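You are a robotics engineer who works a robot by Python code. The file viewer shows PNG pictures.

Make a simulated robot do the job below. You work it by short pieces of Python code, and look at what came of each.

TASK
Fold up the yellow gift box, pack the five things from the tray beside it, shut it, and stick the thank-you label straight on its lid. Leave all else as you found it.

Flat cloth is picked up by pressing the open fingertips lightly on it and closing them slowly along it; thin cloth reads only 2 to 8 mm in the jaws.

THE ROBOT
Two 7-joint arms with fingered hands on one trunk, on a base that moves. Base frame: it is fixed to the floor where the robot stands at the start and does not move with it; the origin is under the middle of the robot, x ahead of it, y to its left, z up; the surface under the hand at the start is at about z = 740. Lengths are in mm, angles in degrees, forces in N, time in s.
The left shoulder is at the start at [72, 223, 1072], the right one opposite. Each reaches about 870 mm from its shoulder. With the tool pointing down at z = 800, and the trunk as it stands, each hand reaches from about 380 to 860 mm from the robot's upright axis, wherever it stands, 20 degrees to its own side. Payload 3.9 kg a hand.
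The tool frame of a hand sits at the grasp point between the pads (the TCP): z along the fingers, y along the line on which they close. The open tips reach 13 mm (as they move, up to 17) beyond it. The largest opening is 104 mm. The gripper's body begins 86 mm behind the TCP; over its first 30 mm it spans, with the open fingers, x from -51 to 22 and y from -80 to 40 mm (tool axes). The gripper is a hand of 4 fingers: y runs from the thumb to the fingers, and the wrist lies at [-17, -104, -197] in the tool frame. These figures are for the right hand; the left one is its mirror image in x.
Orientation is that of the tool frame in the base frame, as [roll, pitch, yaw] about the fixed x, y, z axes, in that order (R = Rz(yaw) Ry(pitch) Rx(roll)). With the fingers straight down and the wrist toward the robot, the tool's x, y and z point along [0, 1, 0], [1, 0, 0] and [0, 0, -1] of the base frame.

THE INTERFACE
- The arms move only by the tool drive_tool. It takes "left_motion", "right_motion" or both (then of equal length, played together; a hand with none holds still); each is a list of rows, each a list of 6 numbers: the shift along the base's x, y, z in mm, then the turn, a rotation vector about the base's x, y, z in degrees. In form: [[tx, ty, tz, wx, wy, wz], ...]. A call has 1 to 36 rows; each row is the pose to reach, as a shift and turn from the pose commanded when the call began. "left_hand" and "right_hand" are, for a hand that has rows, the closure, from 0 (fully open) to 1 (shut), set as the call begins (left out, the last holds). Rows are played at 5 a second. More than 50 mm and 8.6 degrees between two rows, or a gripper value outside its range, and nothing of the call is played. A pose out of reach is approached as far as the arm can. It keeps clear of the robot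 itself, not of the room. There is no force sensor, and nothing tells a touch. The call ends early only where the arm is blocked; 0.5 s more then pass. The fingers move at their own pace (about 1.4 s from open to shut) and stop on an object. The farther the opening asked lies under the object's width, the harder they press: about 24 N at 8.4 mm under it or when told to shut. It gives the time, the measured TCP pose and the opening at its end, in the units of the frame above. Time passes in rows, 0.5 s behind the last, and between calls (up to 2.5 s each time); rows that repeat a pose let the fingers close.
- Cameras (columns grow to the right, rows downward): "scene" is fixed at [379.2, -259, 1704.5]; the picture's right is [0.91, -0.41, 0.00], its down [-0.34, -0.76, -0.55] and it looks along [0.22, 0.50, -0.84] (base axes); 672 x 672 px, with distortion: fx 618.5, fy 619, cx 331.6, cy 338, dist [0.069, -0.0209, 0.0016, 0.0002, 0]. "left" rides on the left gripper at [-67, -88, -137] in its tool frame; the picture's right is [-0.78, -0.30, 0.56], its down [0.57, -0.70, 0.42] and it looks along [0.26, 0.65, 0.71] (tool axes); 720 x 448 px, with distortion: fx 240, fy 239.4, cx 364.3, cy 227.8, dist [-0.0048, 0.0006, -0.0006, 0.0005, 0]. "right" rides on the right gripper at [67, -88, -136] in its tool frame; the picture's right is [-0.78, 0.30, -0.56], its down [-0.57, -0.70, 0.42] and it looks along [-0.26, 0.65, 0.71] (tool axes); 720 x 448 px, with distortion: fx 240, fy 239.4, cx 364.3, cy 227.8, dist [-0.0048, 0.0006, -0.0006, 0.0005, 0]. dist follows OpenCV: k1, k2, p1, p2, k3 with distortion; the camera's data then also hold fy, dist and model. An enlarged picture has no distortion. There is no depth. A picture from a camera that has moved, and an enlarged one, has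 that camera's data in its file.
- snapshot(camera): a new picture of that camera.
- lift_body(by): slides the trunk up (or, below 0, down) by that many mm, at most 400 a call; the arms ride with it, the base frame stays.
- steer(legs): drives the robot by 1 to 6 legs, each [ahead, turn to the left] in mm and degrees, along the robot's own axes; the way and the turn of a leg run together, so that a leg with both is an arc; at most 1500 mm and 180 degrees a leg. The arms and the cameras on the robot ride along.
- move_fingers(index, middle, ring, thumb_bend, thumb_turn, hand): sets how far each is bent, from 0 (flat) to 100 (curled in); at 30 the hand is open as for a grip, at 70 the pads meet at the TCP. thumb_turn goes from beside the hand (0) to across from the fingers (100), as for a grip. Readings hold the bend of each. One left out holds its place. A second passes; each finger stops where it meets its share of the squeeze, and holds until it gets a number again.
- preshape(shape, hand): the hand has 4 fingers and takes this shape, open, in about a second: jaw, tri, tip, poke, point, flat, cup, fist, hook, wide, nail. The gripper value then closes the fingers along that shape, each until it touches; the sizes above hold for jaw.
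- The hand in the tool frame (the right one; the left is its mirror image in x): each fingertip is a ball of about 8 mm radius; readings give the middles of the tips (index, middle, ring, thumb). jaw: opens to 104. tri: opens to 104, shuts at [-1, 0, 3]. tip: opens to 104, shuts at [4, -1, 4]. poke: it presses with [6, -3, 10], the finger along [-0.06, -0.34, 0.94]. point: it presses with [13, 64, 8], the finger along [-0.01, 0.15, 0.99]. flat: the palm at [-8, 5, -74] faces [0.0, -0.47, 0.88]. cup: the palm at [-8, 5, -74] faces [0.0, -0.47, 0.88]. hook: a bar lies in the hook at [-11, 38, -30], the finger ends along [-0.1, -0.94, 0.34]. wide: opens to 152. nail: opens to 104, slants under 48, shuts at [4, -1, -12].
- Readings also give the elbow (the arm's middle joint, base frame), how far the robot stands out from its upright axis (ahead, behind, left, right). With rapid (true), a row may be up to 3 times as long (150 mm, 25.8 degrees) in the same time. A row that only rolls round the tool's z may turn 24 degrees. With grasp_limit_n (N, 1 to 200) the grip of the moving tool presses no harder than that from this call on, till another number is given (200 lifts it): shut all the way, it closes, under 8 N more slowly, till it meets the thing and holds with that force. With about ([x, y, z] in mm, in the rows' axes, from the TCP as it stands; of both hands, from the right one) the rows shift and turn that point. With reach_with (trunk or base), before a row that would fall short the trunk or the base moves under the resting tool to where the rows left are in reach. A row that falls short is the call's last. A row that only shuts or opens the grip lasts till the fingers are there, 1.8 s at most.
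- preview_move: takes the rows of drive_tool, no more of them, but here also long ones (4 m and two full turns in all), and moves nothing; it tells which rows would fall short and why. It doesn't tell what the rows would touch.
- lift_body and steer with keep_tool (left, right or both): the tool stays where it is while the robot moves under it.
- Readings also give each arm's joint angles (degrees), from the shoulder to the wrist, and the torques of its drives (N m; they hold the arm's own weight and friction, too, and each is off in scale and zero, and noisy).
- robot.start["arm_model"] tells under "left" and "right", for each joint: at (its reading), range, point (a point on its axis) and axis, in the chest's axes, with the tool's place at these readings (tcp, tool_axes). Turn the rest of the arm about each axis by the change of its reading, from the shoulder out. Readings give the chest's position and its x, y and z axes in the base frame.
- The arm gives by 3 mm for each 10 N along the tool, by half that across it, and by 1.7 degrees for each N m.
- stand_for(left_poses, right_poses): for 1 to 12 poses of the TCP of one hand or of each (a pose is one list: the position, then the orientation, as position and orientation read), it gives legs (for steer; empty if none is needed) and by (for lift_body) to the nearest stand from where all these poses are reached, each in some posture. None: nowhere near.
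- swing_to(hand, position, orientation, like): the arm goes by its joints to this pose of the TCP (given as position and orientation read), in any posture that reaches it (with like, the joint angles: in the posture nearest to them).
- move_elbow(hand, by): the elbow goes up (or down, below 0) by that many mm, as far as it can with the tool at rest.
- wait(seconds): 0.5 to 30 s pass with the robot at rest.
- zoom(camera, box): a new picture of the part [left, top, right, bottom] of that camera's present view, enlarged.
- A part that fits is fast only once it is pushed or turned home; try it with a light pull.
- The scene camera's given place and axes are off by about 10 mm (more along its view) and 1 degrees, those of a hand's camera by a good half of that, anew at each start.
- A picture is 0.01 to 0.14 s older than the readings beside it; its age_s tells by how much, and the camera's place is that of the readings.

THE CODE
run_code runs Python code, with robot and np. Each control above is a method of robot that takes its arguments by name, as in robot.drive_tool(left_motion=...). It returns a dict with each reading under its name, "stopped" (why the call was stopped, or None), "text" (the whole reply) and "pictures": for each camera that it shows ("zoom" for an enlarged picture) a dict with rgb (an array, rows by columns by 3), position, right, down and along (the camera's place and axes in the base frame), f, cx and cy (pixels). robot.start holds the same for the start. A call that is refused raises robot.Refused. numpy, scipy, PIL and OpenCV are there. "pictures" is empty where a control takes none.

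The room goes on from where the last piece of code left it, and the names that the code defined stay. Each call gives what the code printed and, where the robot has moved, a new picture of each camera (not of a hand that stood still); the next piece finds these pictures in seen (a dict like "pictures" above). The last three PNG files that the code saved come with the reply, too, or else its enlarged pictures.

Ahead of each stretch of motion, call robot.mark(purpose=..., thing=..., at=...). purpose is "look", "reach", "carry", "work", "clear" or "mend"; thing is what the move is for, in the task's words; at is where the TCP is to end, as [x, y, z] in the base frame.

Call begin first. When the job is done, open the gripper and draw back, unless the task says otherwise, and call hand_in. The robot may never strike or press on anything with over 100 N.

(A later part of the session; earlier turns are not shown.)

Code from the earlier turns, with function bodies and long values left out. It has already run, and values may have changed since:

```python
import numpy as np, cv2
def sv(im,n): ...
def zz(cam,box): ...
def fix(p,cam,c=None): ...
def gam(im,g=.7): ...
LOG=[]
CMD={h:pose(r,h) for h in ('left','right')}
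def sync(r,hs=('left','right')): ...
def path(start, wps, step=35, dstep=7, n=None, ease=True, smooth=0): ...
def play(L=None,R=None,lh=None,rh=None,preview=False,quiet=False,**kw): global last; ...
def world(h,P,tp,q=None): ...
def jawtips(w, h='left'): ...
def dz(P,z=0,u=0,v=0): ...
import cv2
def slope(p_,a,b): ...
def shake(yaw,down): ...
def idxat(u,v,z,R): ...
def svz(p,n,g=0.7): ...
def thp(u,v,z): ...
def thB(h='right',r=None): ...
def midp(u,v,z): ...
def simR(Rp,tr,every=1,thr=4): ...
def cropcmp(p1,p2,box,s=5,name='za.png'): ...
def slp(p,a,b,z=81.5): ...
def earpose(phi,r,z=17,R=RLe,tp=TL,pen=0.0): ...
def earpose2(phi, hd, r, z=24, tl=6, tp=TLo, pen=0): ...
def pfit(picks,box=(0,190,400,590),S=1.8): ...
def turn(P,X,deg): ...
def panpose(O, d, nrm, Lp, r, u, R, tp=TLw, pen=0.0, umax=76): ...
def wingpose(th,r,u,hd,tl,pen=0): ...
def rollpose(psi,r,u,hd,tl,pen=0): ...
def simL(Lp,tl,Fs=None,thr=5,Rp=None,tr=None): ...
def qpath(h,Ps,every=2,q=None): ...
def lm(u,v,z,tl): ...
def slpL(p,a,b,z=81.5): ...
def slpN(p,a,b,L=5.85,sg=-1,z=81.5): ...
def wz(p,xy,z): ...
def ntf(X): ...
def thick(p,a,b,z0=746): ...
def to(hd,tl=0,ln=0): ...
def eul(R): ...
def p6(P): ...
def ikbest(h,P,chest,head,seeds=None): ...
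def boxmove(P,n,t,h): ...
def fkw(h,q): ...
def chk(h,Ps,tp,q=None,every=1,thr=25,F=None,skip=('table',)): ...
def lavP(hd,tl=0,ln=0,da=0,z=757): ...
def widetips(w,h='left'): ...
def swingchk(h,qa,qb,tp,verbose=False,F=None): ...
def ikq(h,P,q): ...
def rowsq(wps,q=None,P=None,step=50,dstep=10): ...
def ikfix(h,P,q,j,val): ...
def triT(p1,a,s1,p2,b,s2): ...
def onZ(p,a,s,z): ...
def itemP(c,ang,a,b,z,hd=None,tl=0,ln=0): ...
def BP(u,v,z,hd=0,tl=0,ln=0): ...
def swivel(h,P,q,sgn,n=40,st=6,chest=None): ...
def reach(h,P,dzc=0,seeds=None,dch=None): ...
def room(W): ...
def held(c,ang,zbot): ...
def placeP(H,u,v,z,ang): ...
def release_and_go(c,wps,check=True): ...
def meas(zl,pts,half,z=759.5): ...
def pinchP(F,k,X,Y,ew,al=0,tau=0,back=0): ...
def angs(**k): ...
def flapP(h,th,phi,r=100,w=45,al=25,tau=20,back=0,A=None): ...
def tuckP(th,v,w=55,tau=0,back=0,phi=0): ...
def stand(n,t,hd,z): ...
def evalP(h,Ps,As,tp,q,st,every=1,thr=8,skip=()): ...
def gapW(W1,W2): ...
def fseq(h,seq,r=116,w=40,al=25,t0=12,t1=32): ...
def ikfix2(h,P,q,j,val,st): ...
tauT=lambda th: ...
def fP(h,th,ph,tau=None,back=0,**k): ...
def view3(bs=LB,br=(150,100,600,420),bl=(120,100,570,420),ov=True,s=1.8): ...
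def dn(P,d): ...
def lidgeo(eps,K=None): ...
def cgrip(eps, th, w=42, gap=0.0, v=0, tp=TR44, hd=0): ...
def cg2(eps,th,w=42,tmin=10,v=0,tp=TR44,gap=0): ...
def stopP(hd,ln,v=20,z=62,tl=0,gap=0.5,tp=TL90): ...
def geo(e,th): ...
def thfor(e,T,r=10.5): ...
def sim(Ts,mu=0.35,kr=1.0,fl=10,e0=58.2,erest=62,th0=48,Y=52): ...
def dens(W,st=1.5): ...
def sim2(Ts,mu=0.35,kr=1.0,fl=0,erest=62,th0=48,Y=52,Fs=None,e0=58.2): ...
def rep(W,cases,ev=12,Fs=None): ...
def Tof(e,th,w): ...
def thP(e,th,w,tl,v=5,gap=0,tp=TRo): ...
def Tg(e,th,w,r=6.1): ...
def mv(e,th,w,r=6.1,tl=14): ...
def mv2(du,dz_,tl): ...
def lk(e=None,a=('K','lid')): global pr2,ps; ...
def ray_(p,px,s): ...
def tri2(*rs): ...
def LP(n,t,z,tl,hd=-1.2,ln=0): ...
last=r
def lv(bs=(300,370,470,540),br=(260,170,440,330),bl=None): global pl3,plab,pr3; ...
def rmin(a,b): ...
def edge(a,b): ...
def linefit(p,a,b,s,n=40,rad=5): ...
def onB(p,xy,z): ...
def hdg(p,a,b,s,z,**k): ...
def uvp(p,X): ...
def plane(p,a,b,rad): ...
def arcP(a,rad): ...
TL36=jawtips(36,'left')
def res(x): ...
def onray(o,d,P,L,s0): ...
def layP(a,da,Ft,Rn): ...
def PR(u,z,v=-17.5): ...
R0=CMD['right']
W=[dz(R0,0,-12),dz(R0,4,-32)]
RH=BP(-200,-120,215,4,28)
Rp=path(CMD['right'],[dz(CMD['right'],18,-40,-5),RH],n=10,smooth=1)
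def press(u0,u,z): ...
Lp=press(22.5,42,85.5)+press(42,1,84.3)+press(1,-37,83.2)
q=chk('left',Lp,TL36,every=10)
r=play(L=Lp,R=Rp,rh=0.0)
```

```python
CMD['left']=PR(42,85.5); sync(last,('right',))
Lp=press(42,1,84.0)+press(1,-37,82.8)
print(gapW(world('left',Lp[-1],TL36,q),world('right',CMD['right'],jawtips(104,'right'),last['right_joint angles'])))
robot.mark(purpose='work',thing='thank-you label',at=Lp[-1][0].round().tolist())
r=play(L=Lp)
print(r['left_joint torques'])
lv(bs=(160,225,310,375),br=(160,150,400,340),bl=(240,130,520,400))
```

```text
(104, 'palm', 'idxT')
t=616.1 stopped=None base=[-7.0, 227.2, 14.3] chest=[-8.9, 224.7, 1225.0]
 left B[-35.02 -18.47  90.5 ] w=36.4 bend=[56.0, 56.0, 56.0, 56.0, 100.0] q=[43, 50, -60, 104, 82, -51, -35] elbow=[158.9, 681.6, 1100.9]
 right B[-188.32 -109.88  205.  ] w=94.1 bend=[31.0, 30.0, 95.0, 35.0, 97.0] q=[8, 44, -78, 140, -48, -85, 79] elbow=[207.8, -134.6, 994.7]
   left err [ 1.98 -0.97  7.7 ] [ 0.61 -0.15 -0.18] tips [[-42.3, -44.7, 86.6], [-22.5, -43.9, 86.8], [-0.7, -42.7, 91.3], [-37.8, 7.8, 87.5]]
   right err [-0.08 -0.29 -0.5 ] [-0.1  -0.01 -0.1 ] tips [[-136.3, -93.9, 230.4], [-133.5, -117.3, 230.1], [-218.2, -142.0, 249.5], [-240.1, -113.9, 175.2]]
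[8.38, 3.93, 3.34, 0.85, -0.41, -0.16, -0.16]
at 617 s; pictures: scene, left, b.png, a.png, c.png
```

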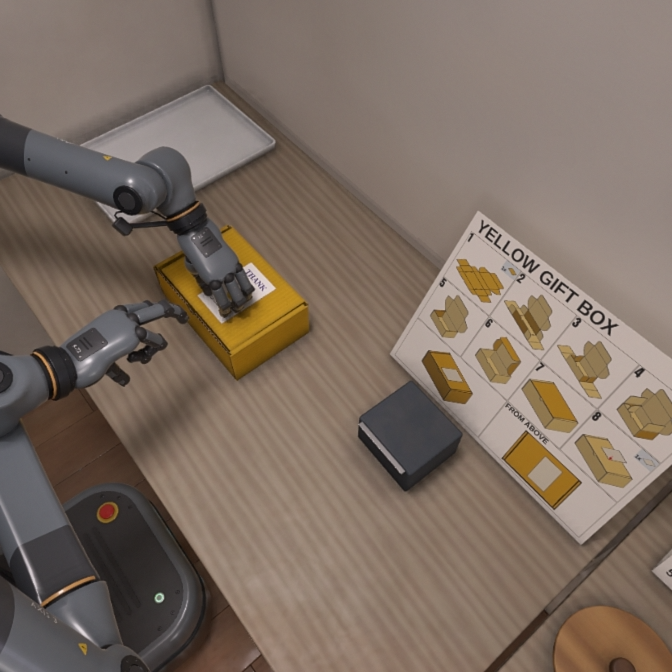

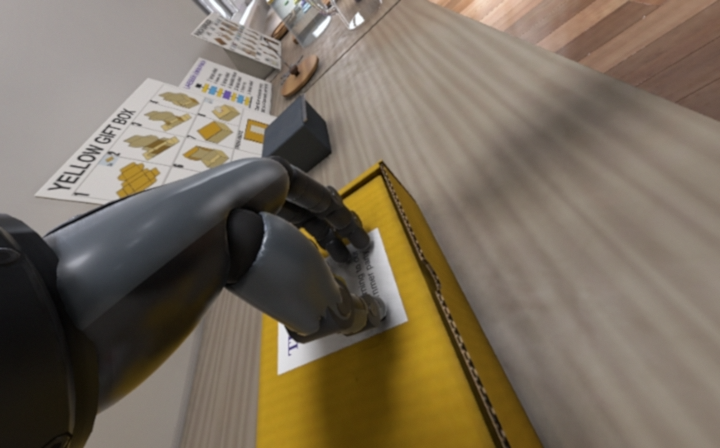

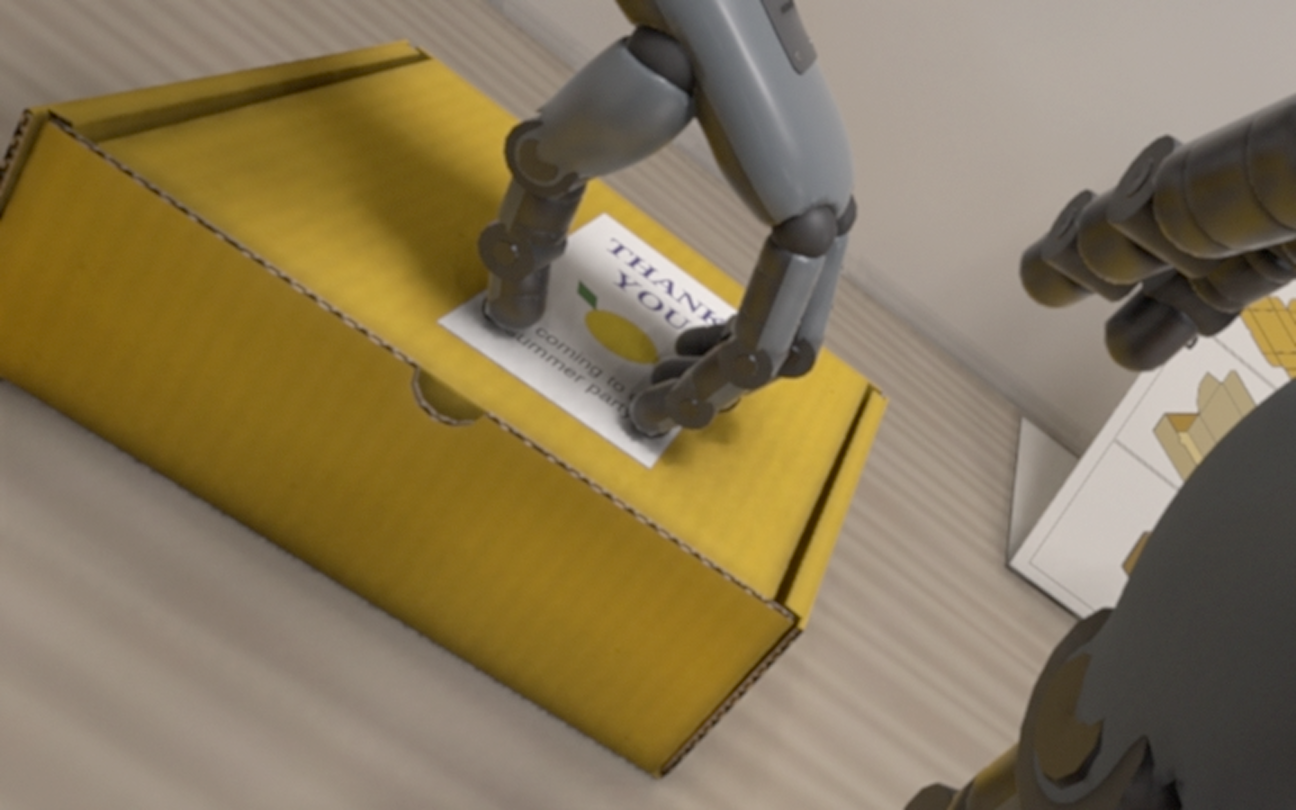

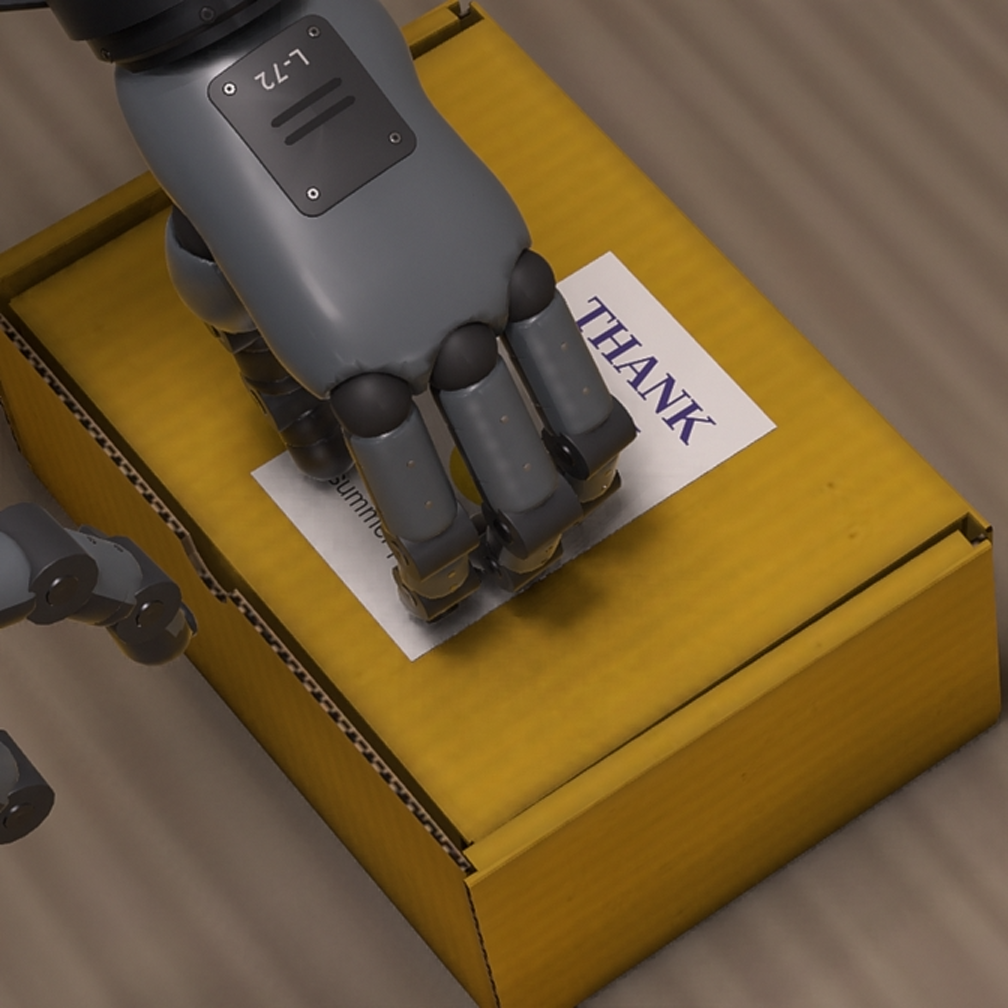

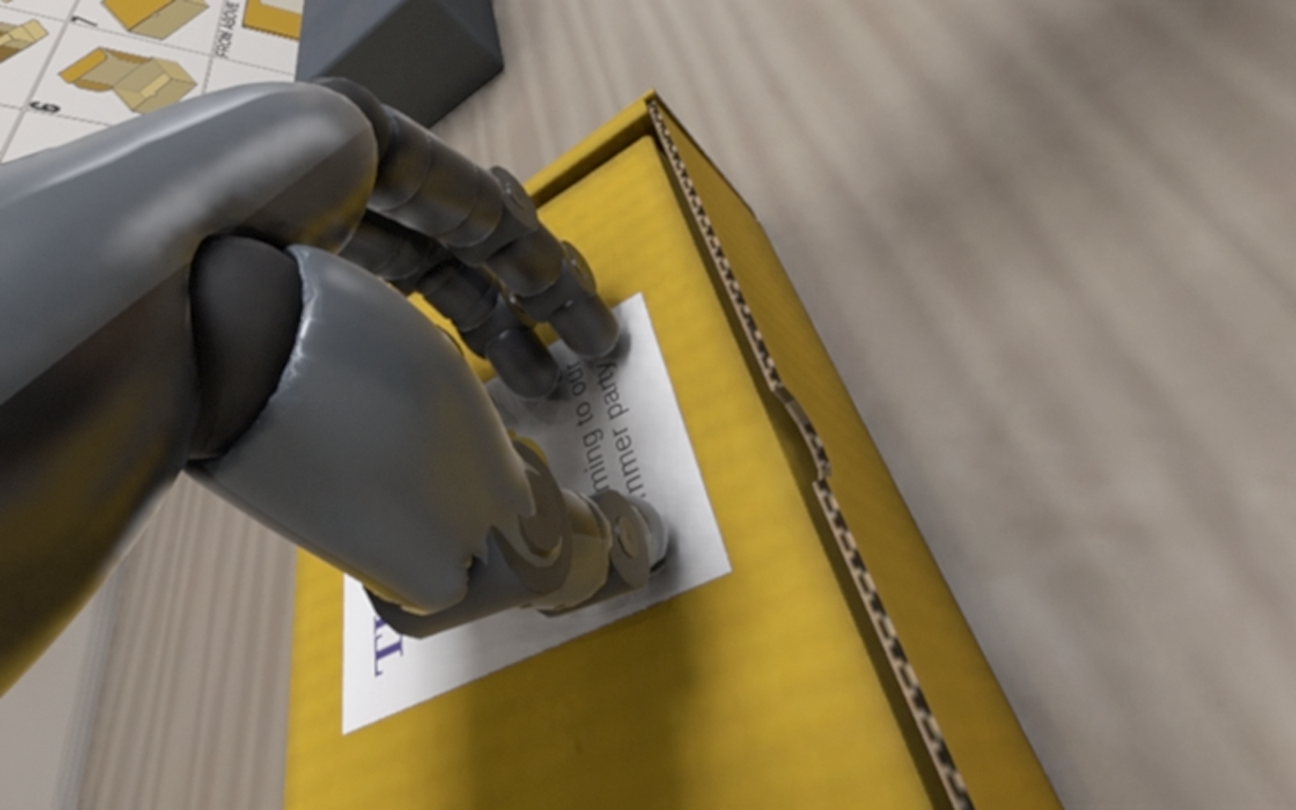

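```python
LE=BP(-20,190,240,-75)
L1=path(CMD['left'],[PR(-37,112)],n=3,ease=False)
L2=path(L1[-1],[PR(-35,150,20),LE],n=9,smooth=1)
chk('left',L2,jawtips(104,'left'),every=4)
play(L=L1+L2,preview=True)
robot.mark(purpose='clear',thing='gift box',at=LE[0].round().tolist())
r=play(L=L1,quiet=True)
r=play(L=L2,lh=0.0)
plab=fix(zz('scene',(145,215,320,390)),'scene'); sv(cv2.resize(plab['rgb'],None,fx=1.8,fy=1.8,interpolation=cv2.INTER_CUBIC),'a.png')
pr3=fix(zz('right',(100,140,360,350)),'right'); sv(cv2.resize(gam(pr3['rgb'],0.7),None,fx=1.8,fy=1.8,interpolation=cv2.INTER_CUBIC),'b.png')
pl3=fix(zz('left',(300,80,560,300)),'left'); sv(cv2.resize(gam(pl3['rgb'],0.8),None,fx=1.8,fy=1.8,interpolation=cv2.INTER_CUBIC),'c.png')
```

```text
0 [44, 53, -57, 107, 86, -53, -34] e0 wallL 233(elbow) wallB 353(palm) low 113(midT) []
4 [41, 70, -46, 112, 100, -58, -40] e0 wallL 180(elbow) wallB 344(ringM) low 181(midT) []
8 [38, 82, -38, 109, 112, -62, -46] e0 wallL 155(elbow) wallB 332(ringM) low 230(midT) []
every row is in reach
left fingertips at the last pose, as now bent (base frame): [[446.0, 583.0, 979.0], [464.0, 593.0, 979.0], [482.0, 603.0, 983.0], [428.0, 633.0, 980.0]]
t=622.8 stopped=None base=[-7.0, 227.2, 14.3] chest=[-6.3, 225.4, 1223.7]
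 left B[-17.61 188.81 240.4 ] w=151.8 bend=[14.0, 16.0, 12.0, 0.0, 96.0] q=[39, 82, -39, 109, 113, -62, -47] elbow=[56.9, 747.5, 1214.9]
 right B[-187.4 -109.5  205.8] w=94.1 bend=[31.0, 30.0, 95.0, 35.0, 97.0] q=[8, 43, -78, 140, -48, -85, 79] elbow=[206.0, -133.6, 998.4]
   left err [ 2.39 -1.19  0.4 ] [-0.05  0.19 -0.28] tips [[-10.9, 105.9, 255.0], [13.8, 110.5, 255.0], [39.4, 117.8, 257.4], [-39.0, 270.4, 254.7]]
   right err [0.85 0.08 0.3 ] [-0.01  0.1  -0.  ] tips [[-135.3, -93.4, 231.2], [-132.6, -116.9, 230.8], [-217.2, -141.7, 250.3], [-239.2, -113.5, 176.1]]
at 624 s; pictures: scene, left, a.png, b.png, c.png
```

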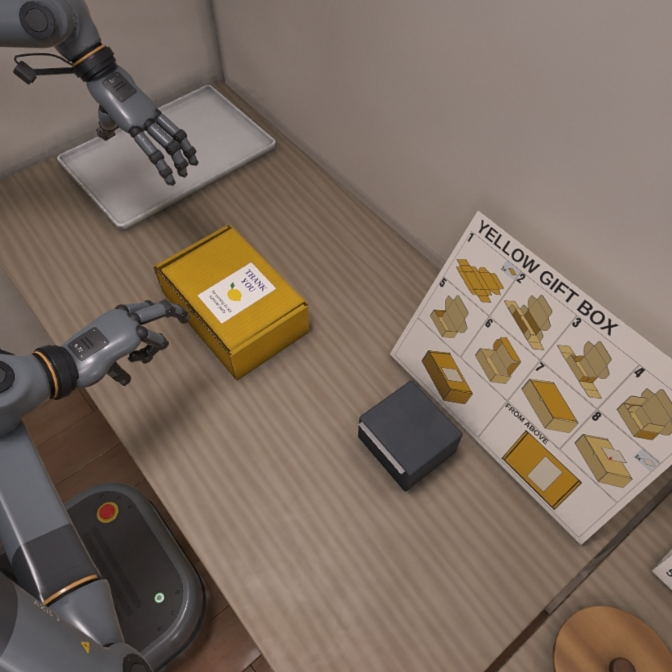

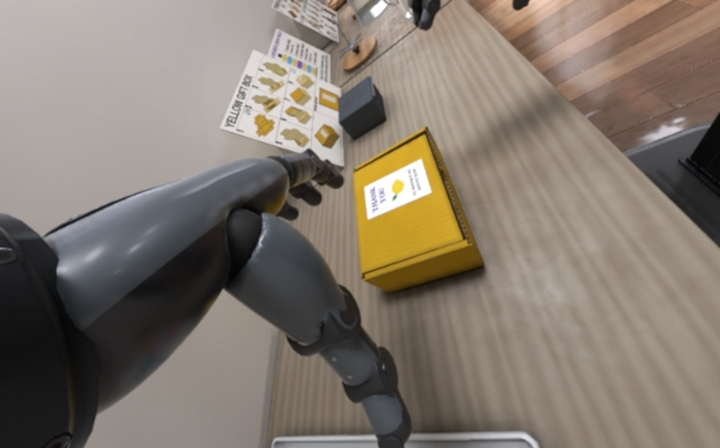

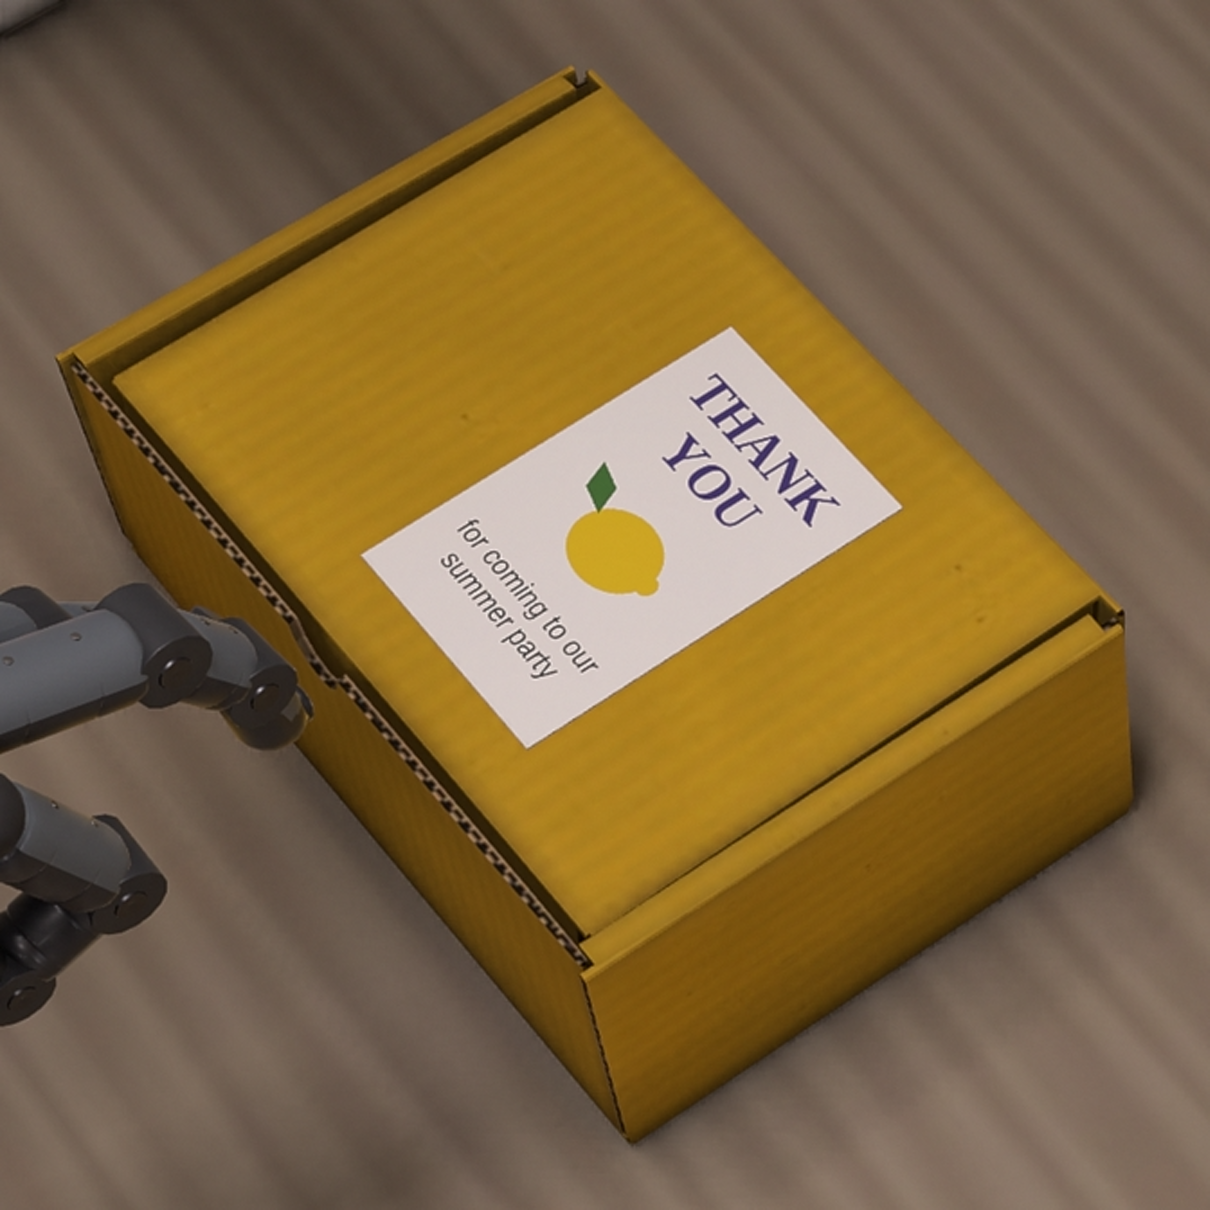

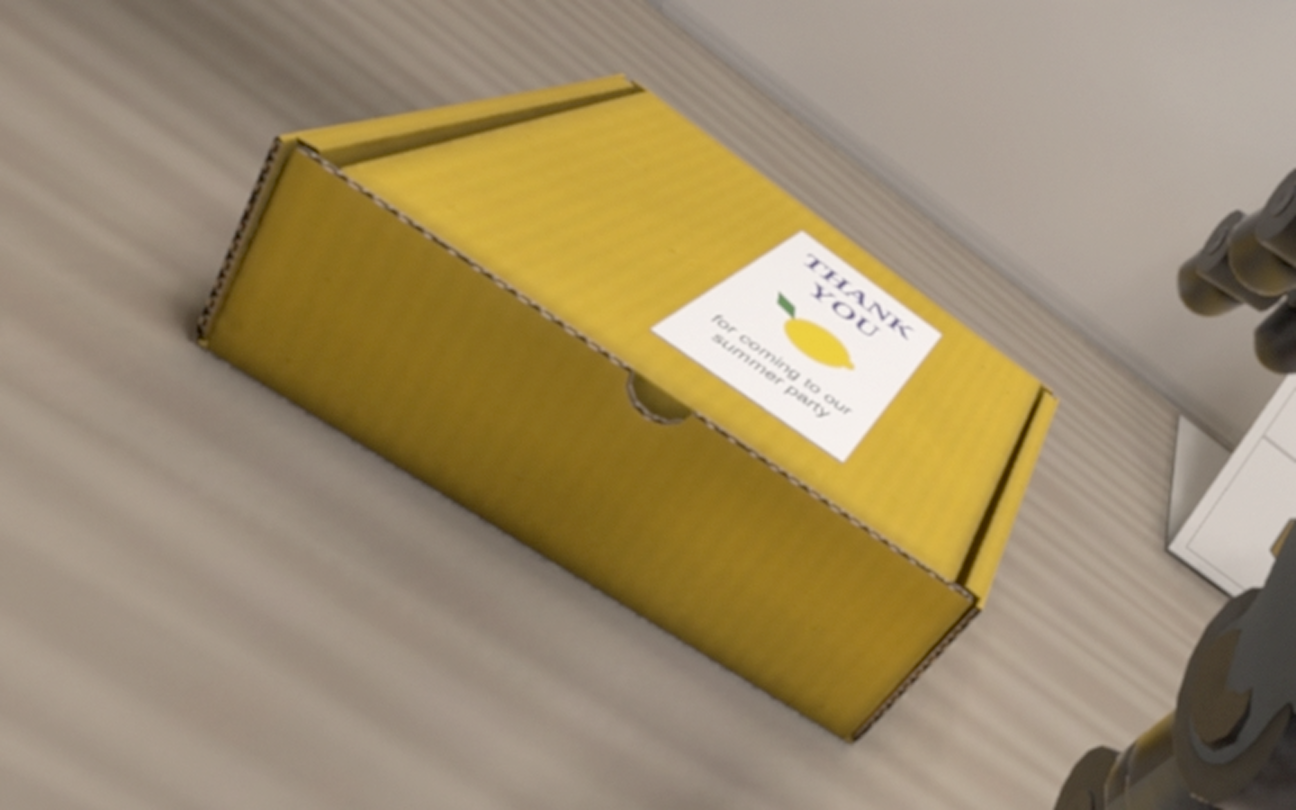

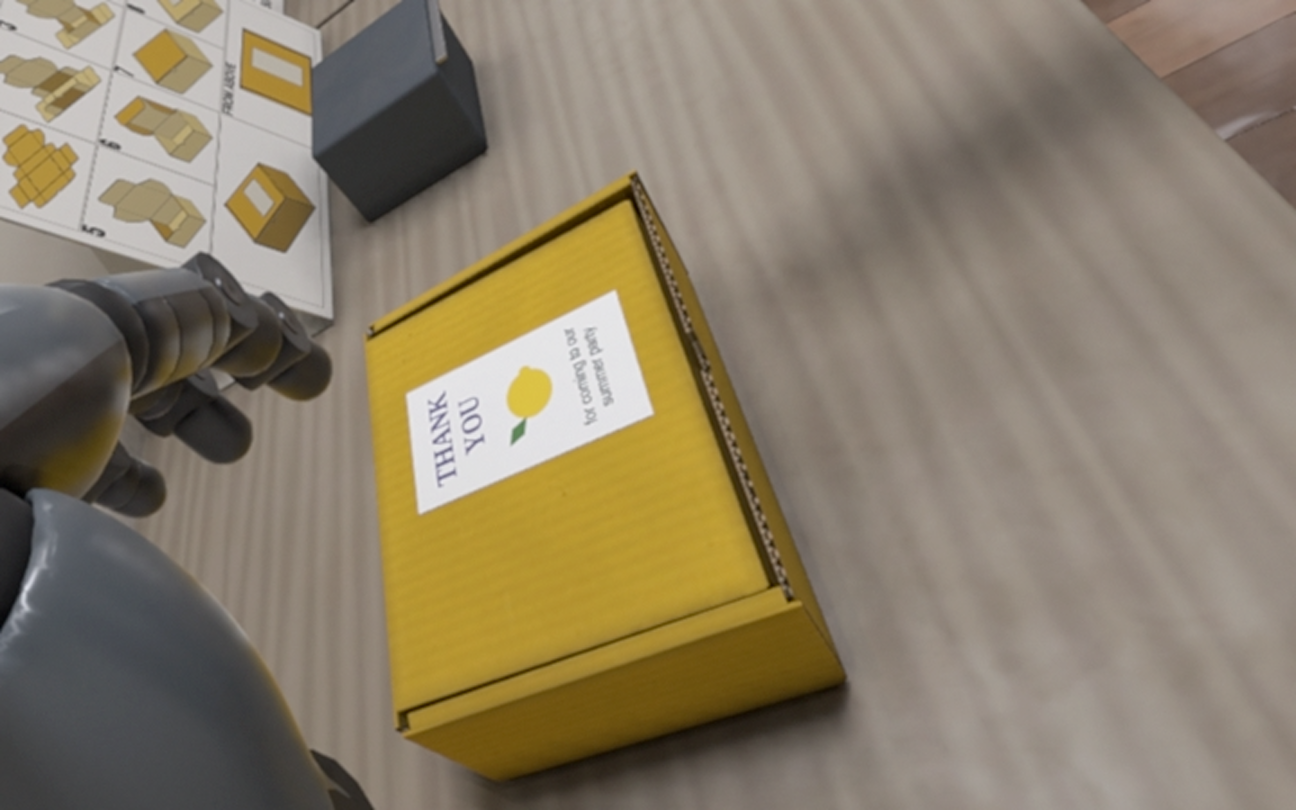

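```python
print('far',hdg(plab,(731,327),(902,508),1.8,82.3,rad=4),'\nnear',hdg(plab,(361,554),(527,748),1.8,78.8,rad=4),'\nback',hdg(plab,(610,95),(1095,590),1.8,82.3,rad=4))
cs_=[onB(plab,(np.array(p)+.5)/1.8-.5,z) for p,z in (((731,327),82.3),((902,508),82.3),((527,748),78.8),((361,554),78.8))]; print(np.round(cs_,1),np.mean(cs_,0).round(1))
a=plab['rgb'].astype(int)
r=robot.wait(seconds=10); last=r
p2=fix(zz('scene',(145,215,320,390)),'scene'); d=np.abs(cv2.GaussianBlur(p2['rgb'],(0,0),1.2).astype(int)-cv2.GaussianBlur(a.astype(np.uint8),(0,0),1.2)).max(2)
print('changed px on the box',(d[:,200:]>25).sum())
s0=robot.start['pictures']['scene']['rgb']; s1=robot.snapshot(camera='scene')['pictures']['scene']['rgb']
sv(np.hstack([s0,s1]),'a.png'); sv(cv2.resize(p2['rgb'],None,fx=1.3,fy=1.3),'b.png')
```

```text
far (array([61.1, 19.3]), array([ 60.2, -56.9]), -0.66, 0.05) 
near (array([-53.2,  20.4]), array([-54.1, -55.9]), -0.64, 0.05) 
back (array([ 84.4, 107.4]), array([  83.2, -108.1]), -0.3, 0.05)
[[ 61.   19.3  82.3]
 [ 59.9 -57.   82.3]
 [-53.9 -55.8  78.8]
 [-53.   20.4  78.8]] [  3.5 -18.3  80.5]
changed px on the box 0
at 637 s; pictures: scene, a.png, b.png
```

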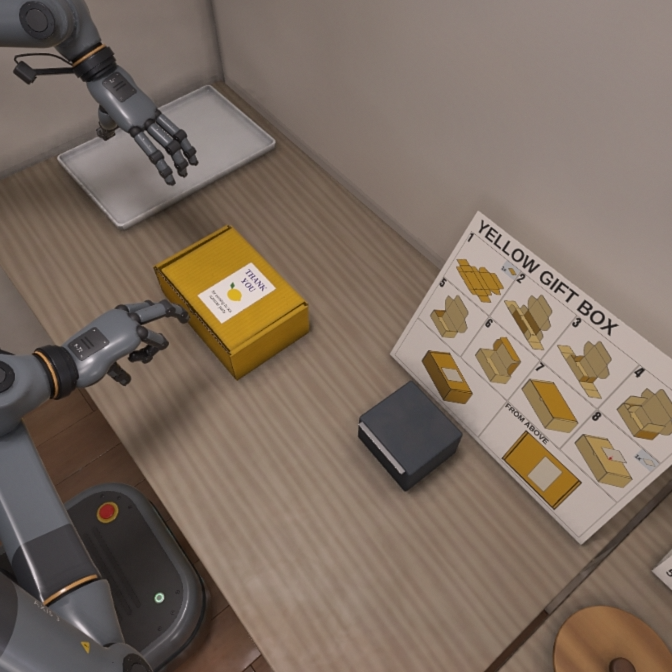

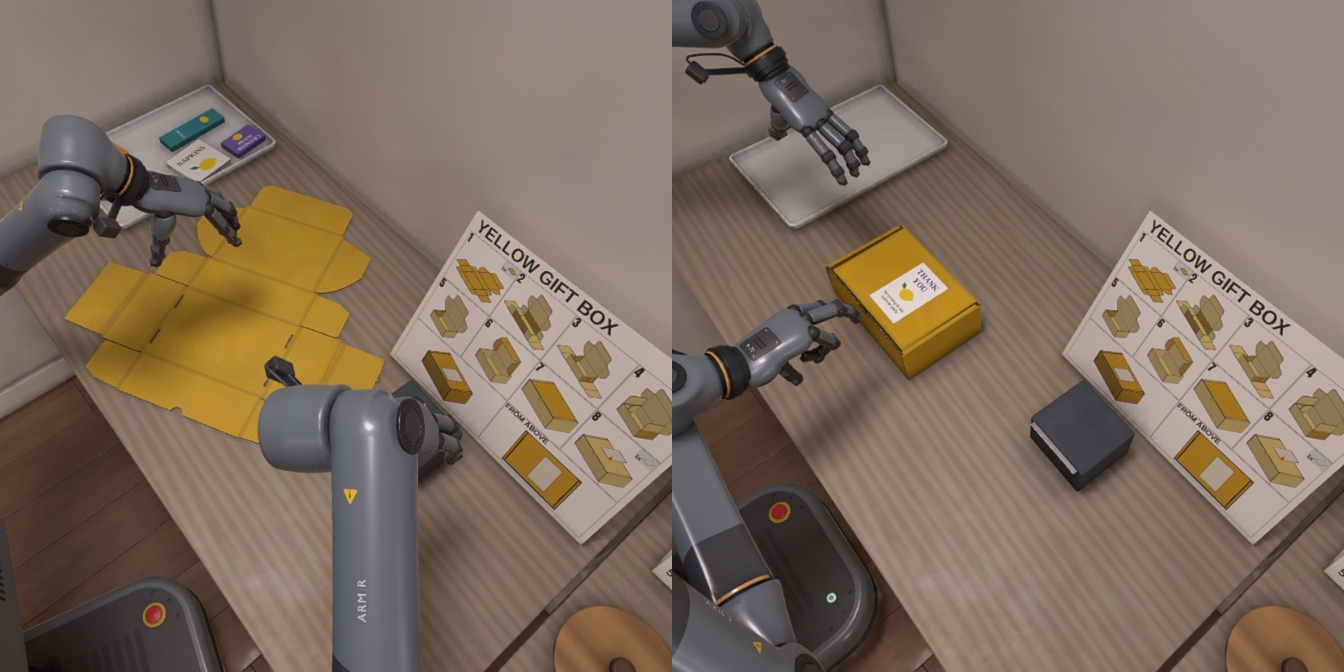

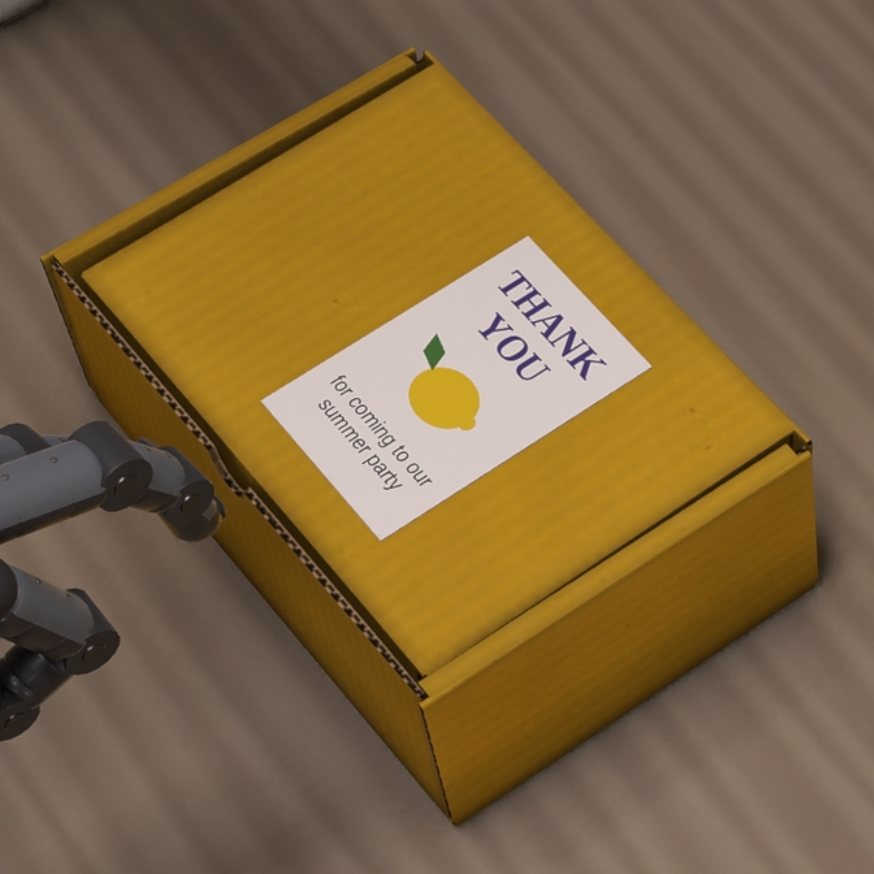

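Request:
hand_in()

```text
Handed in.
```

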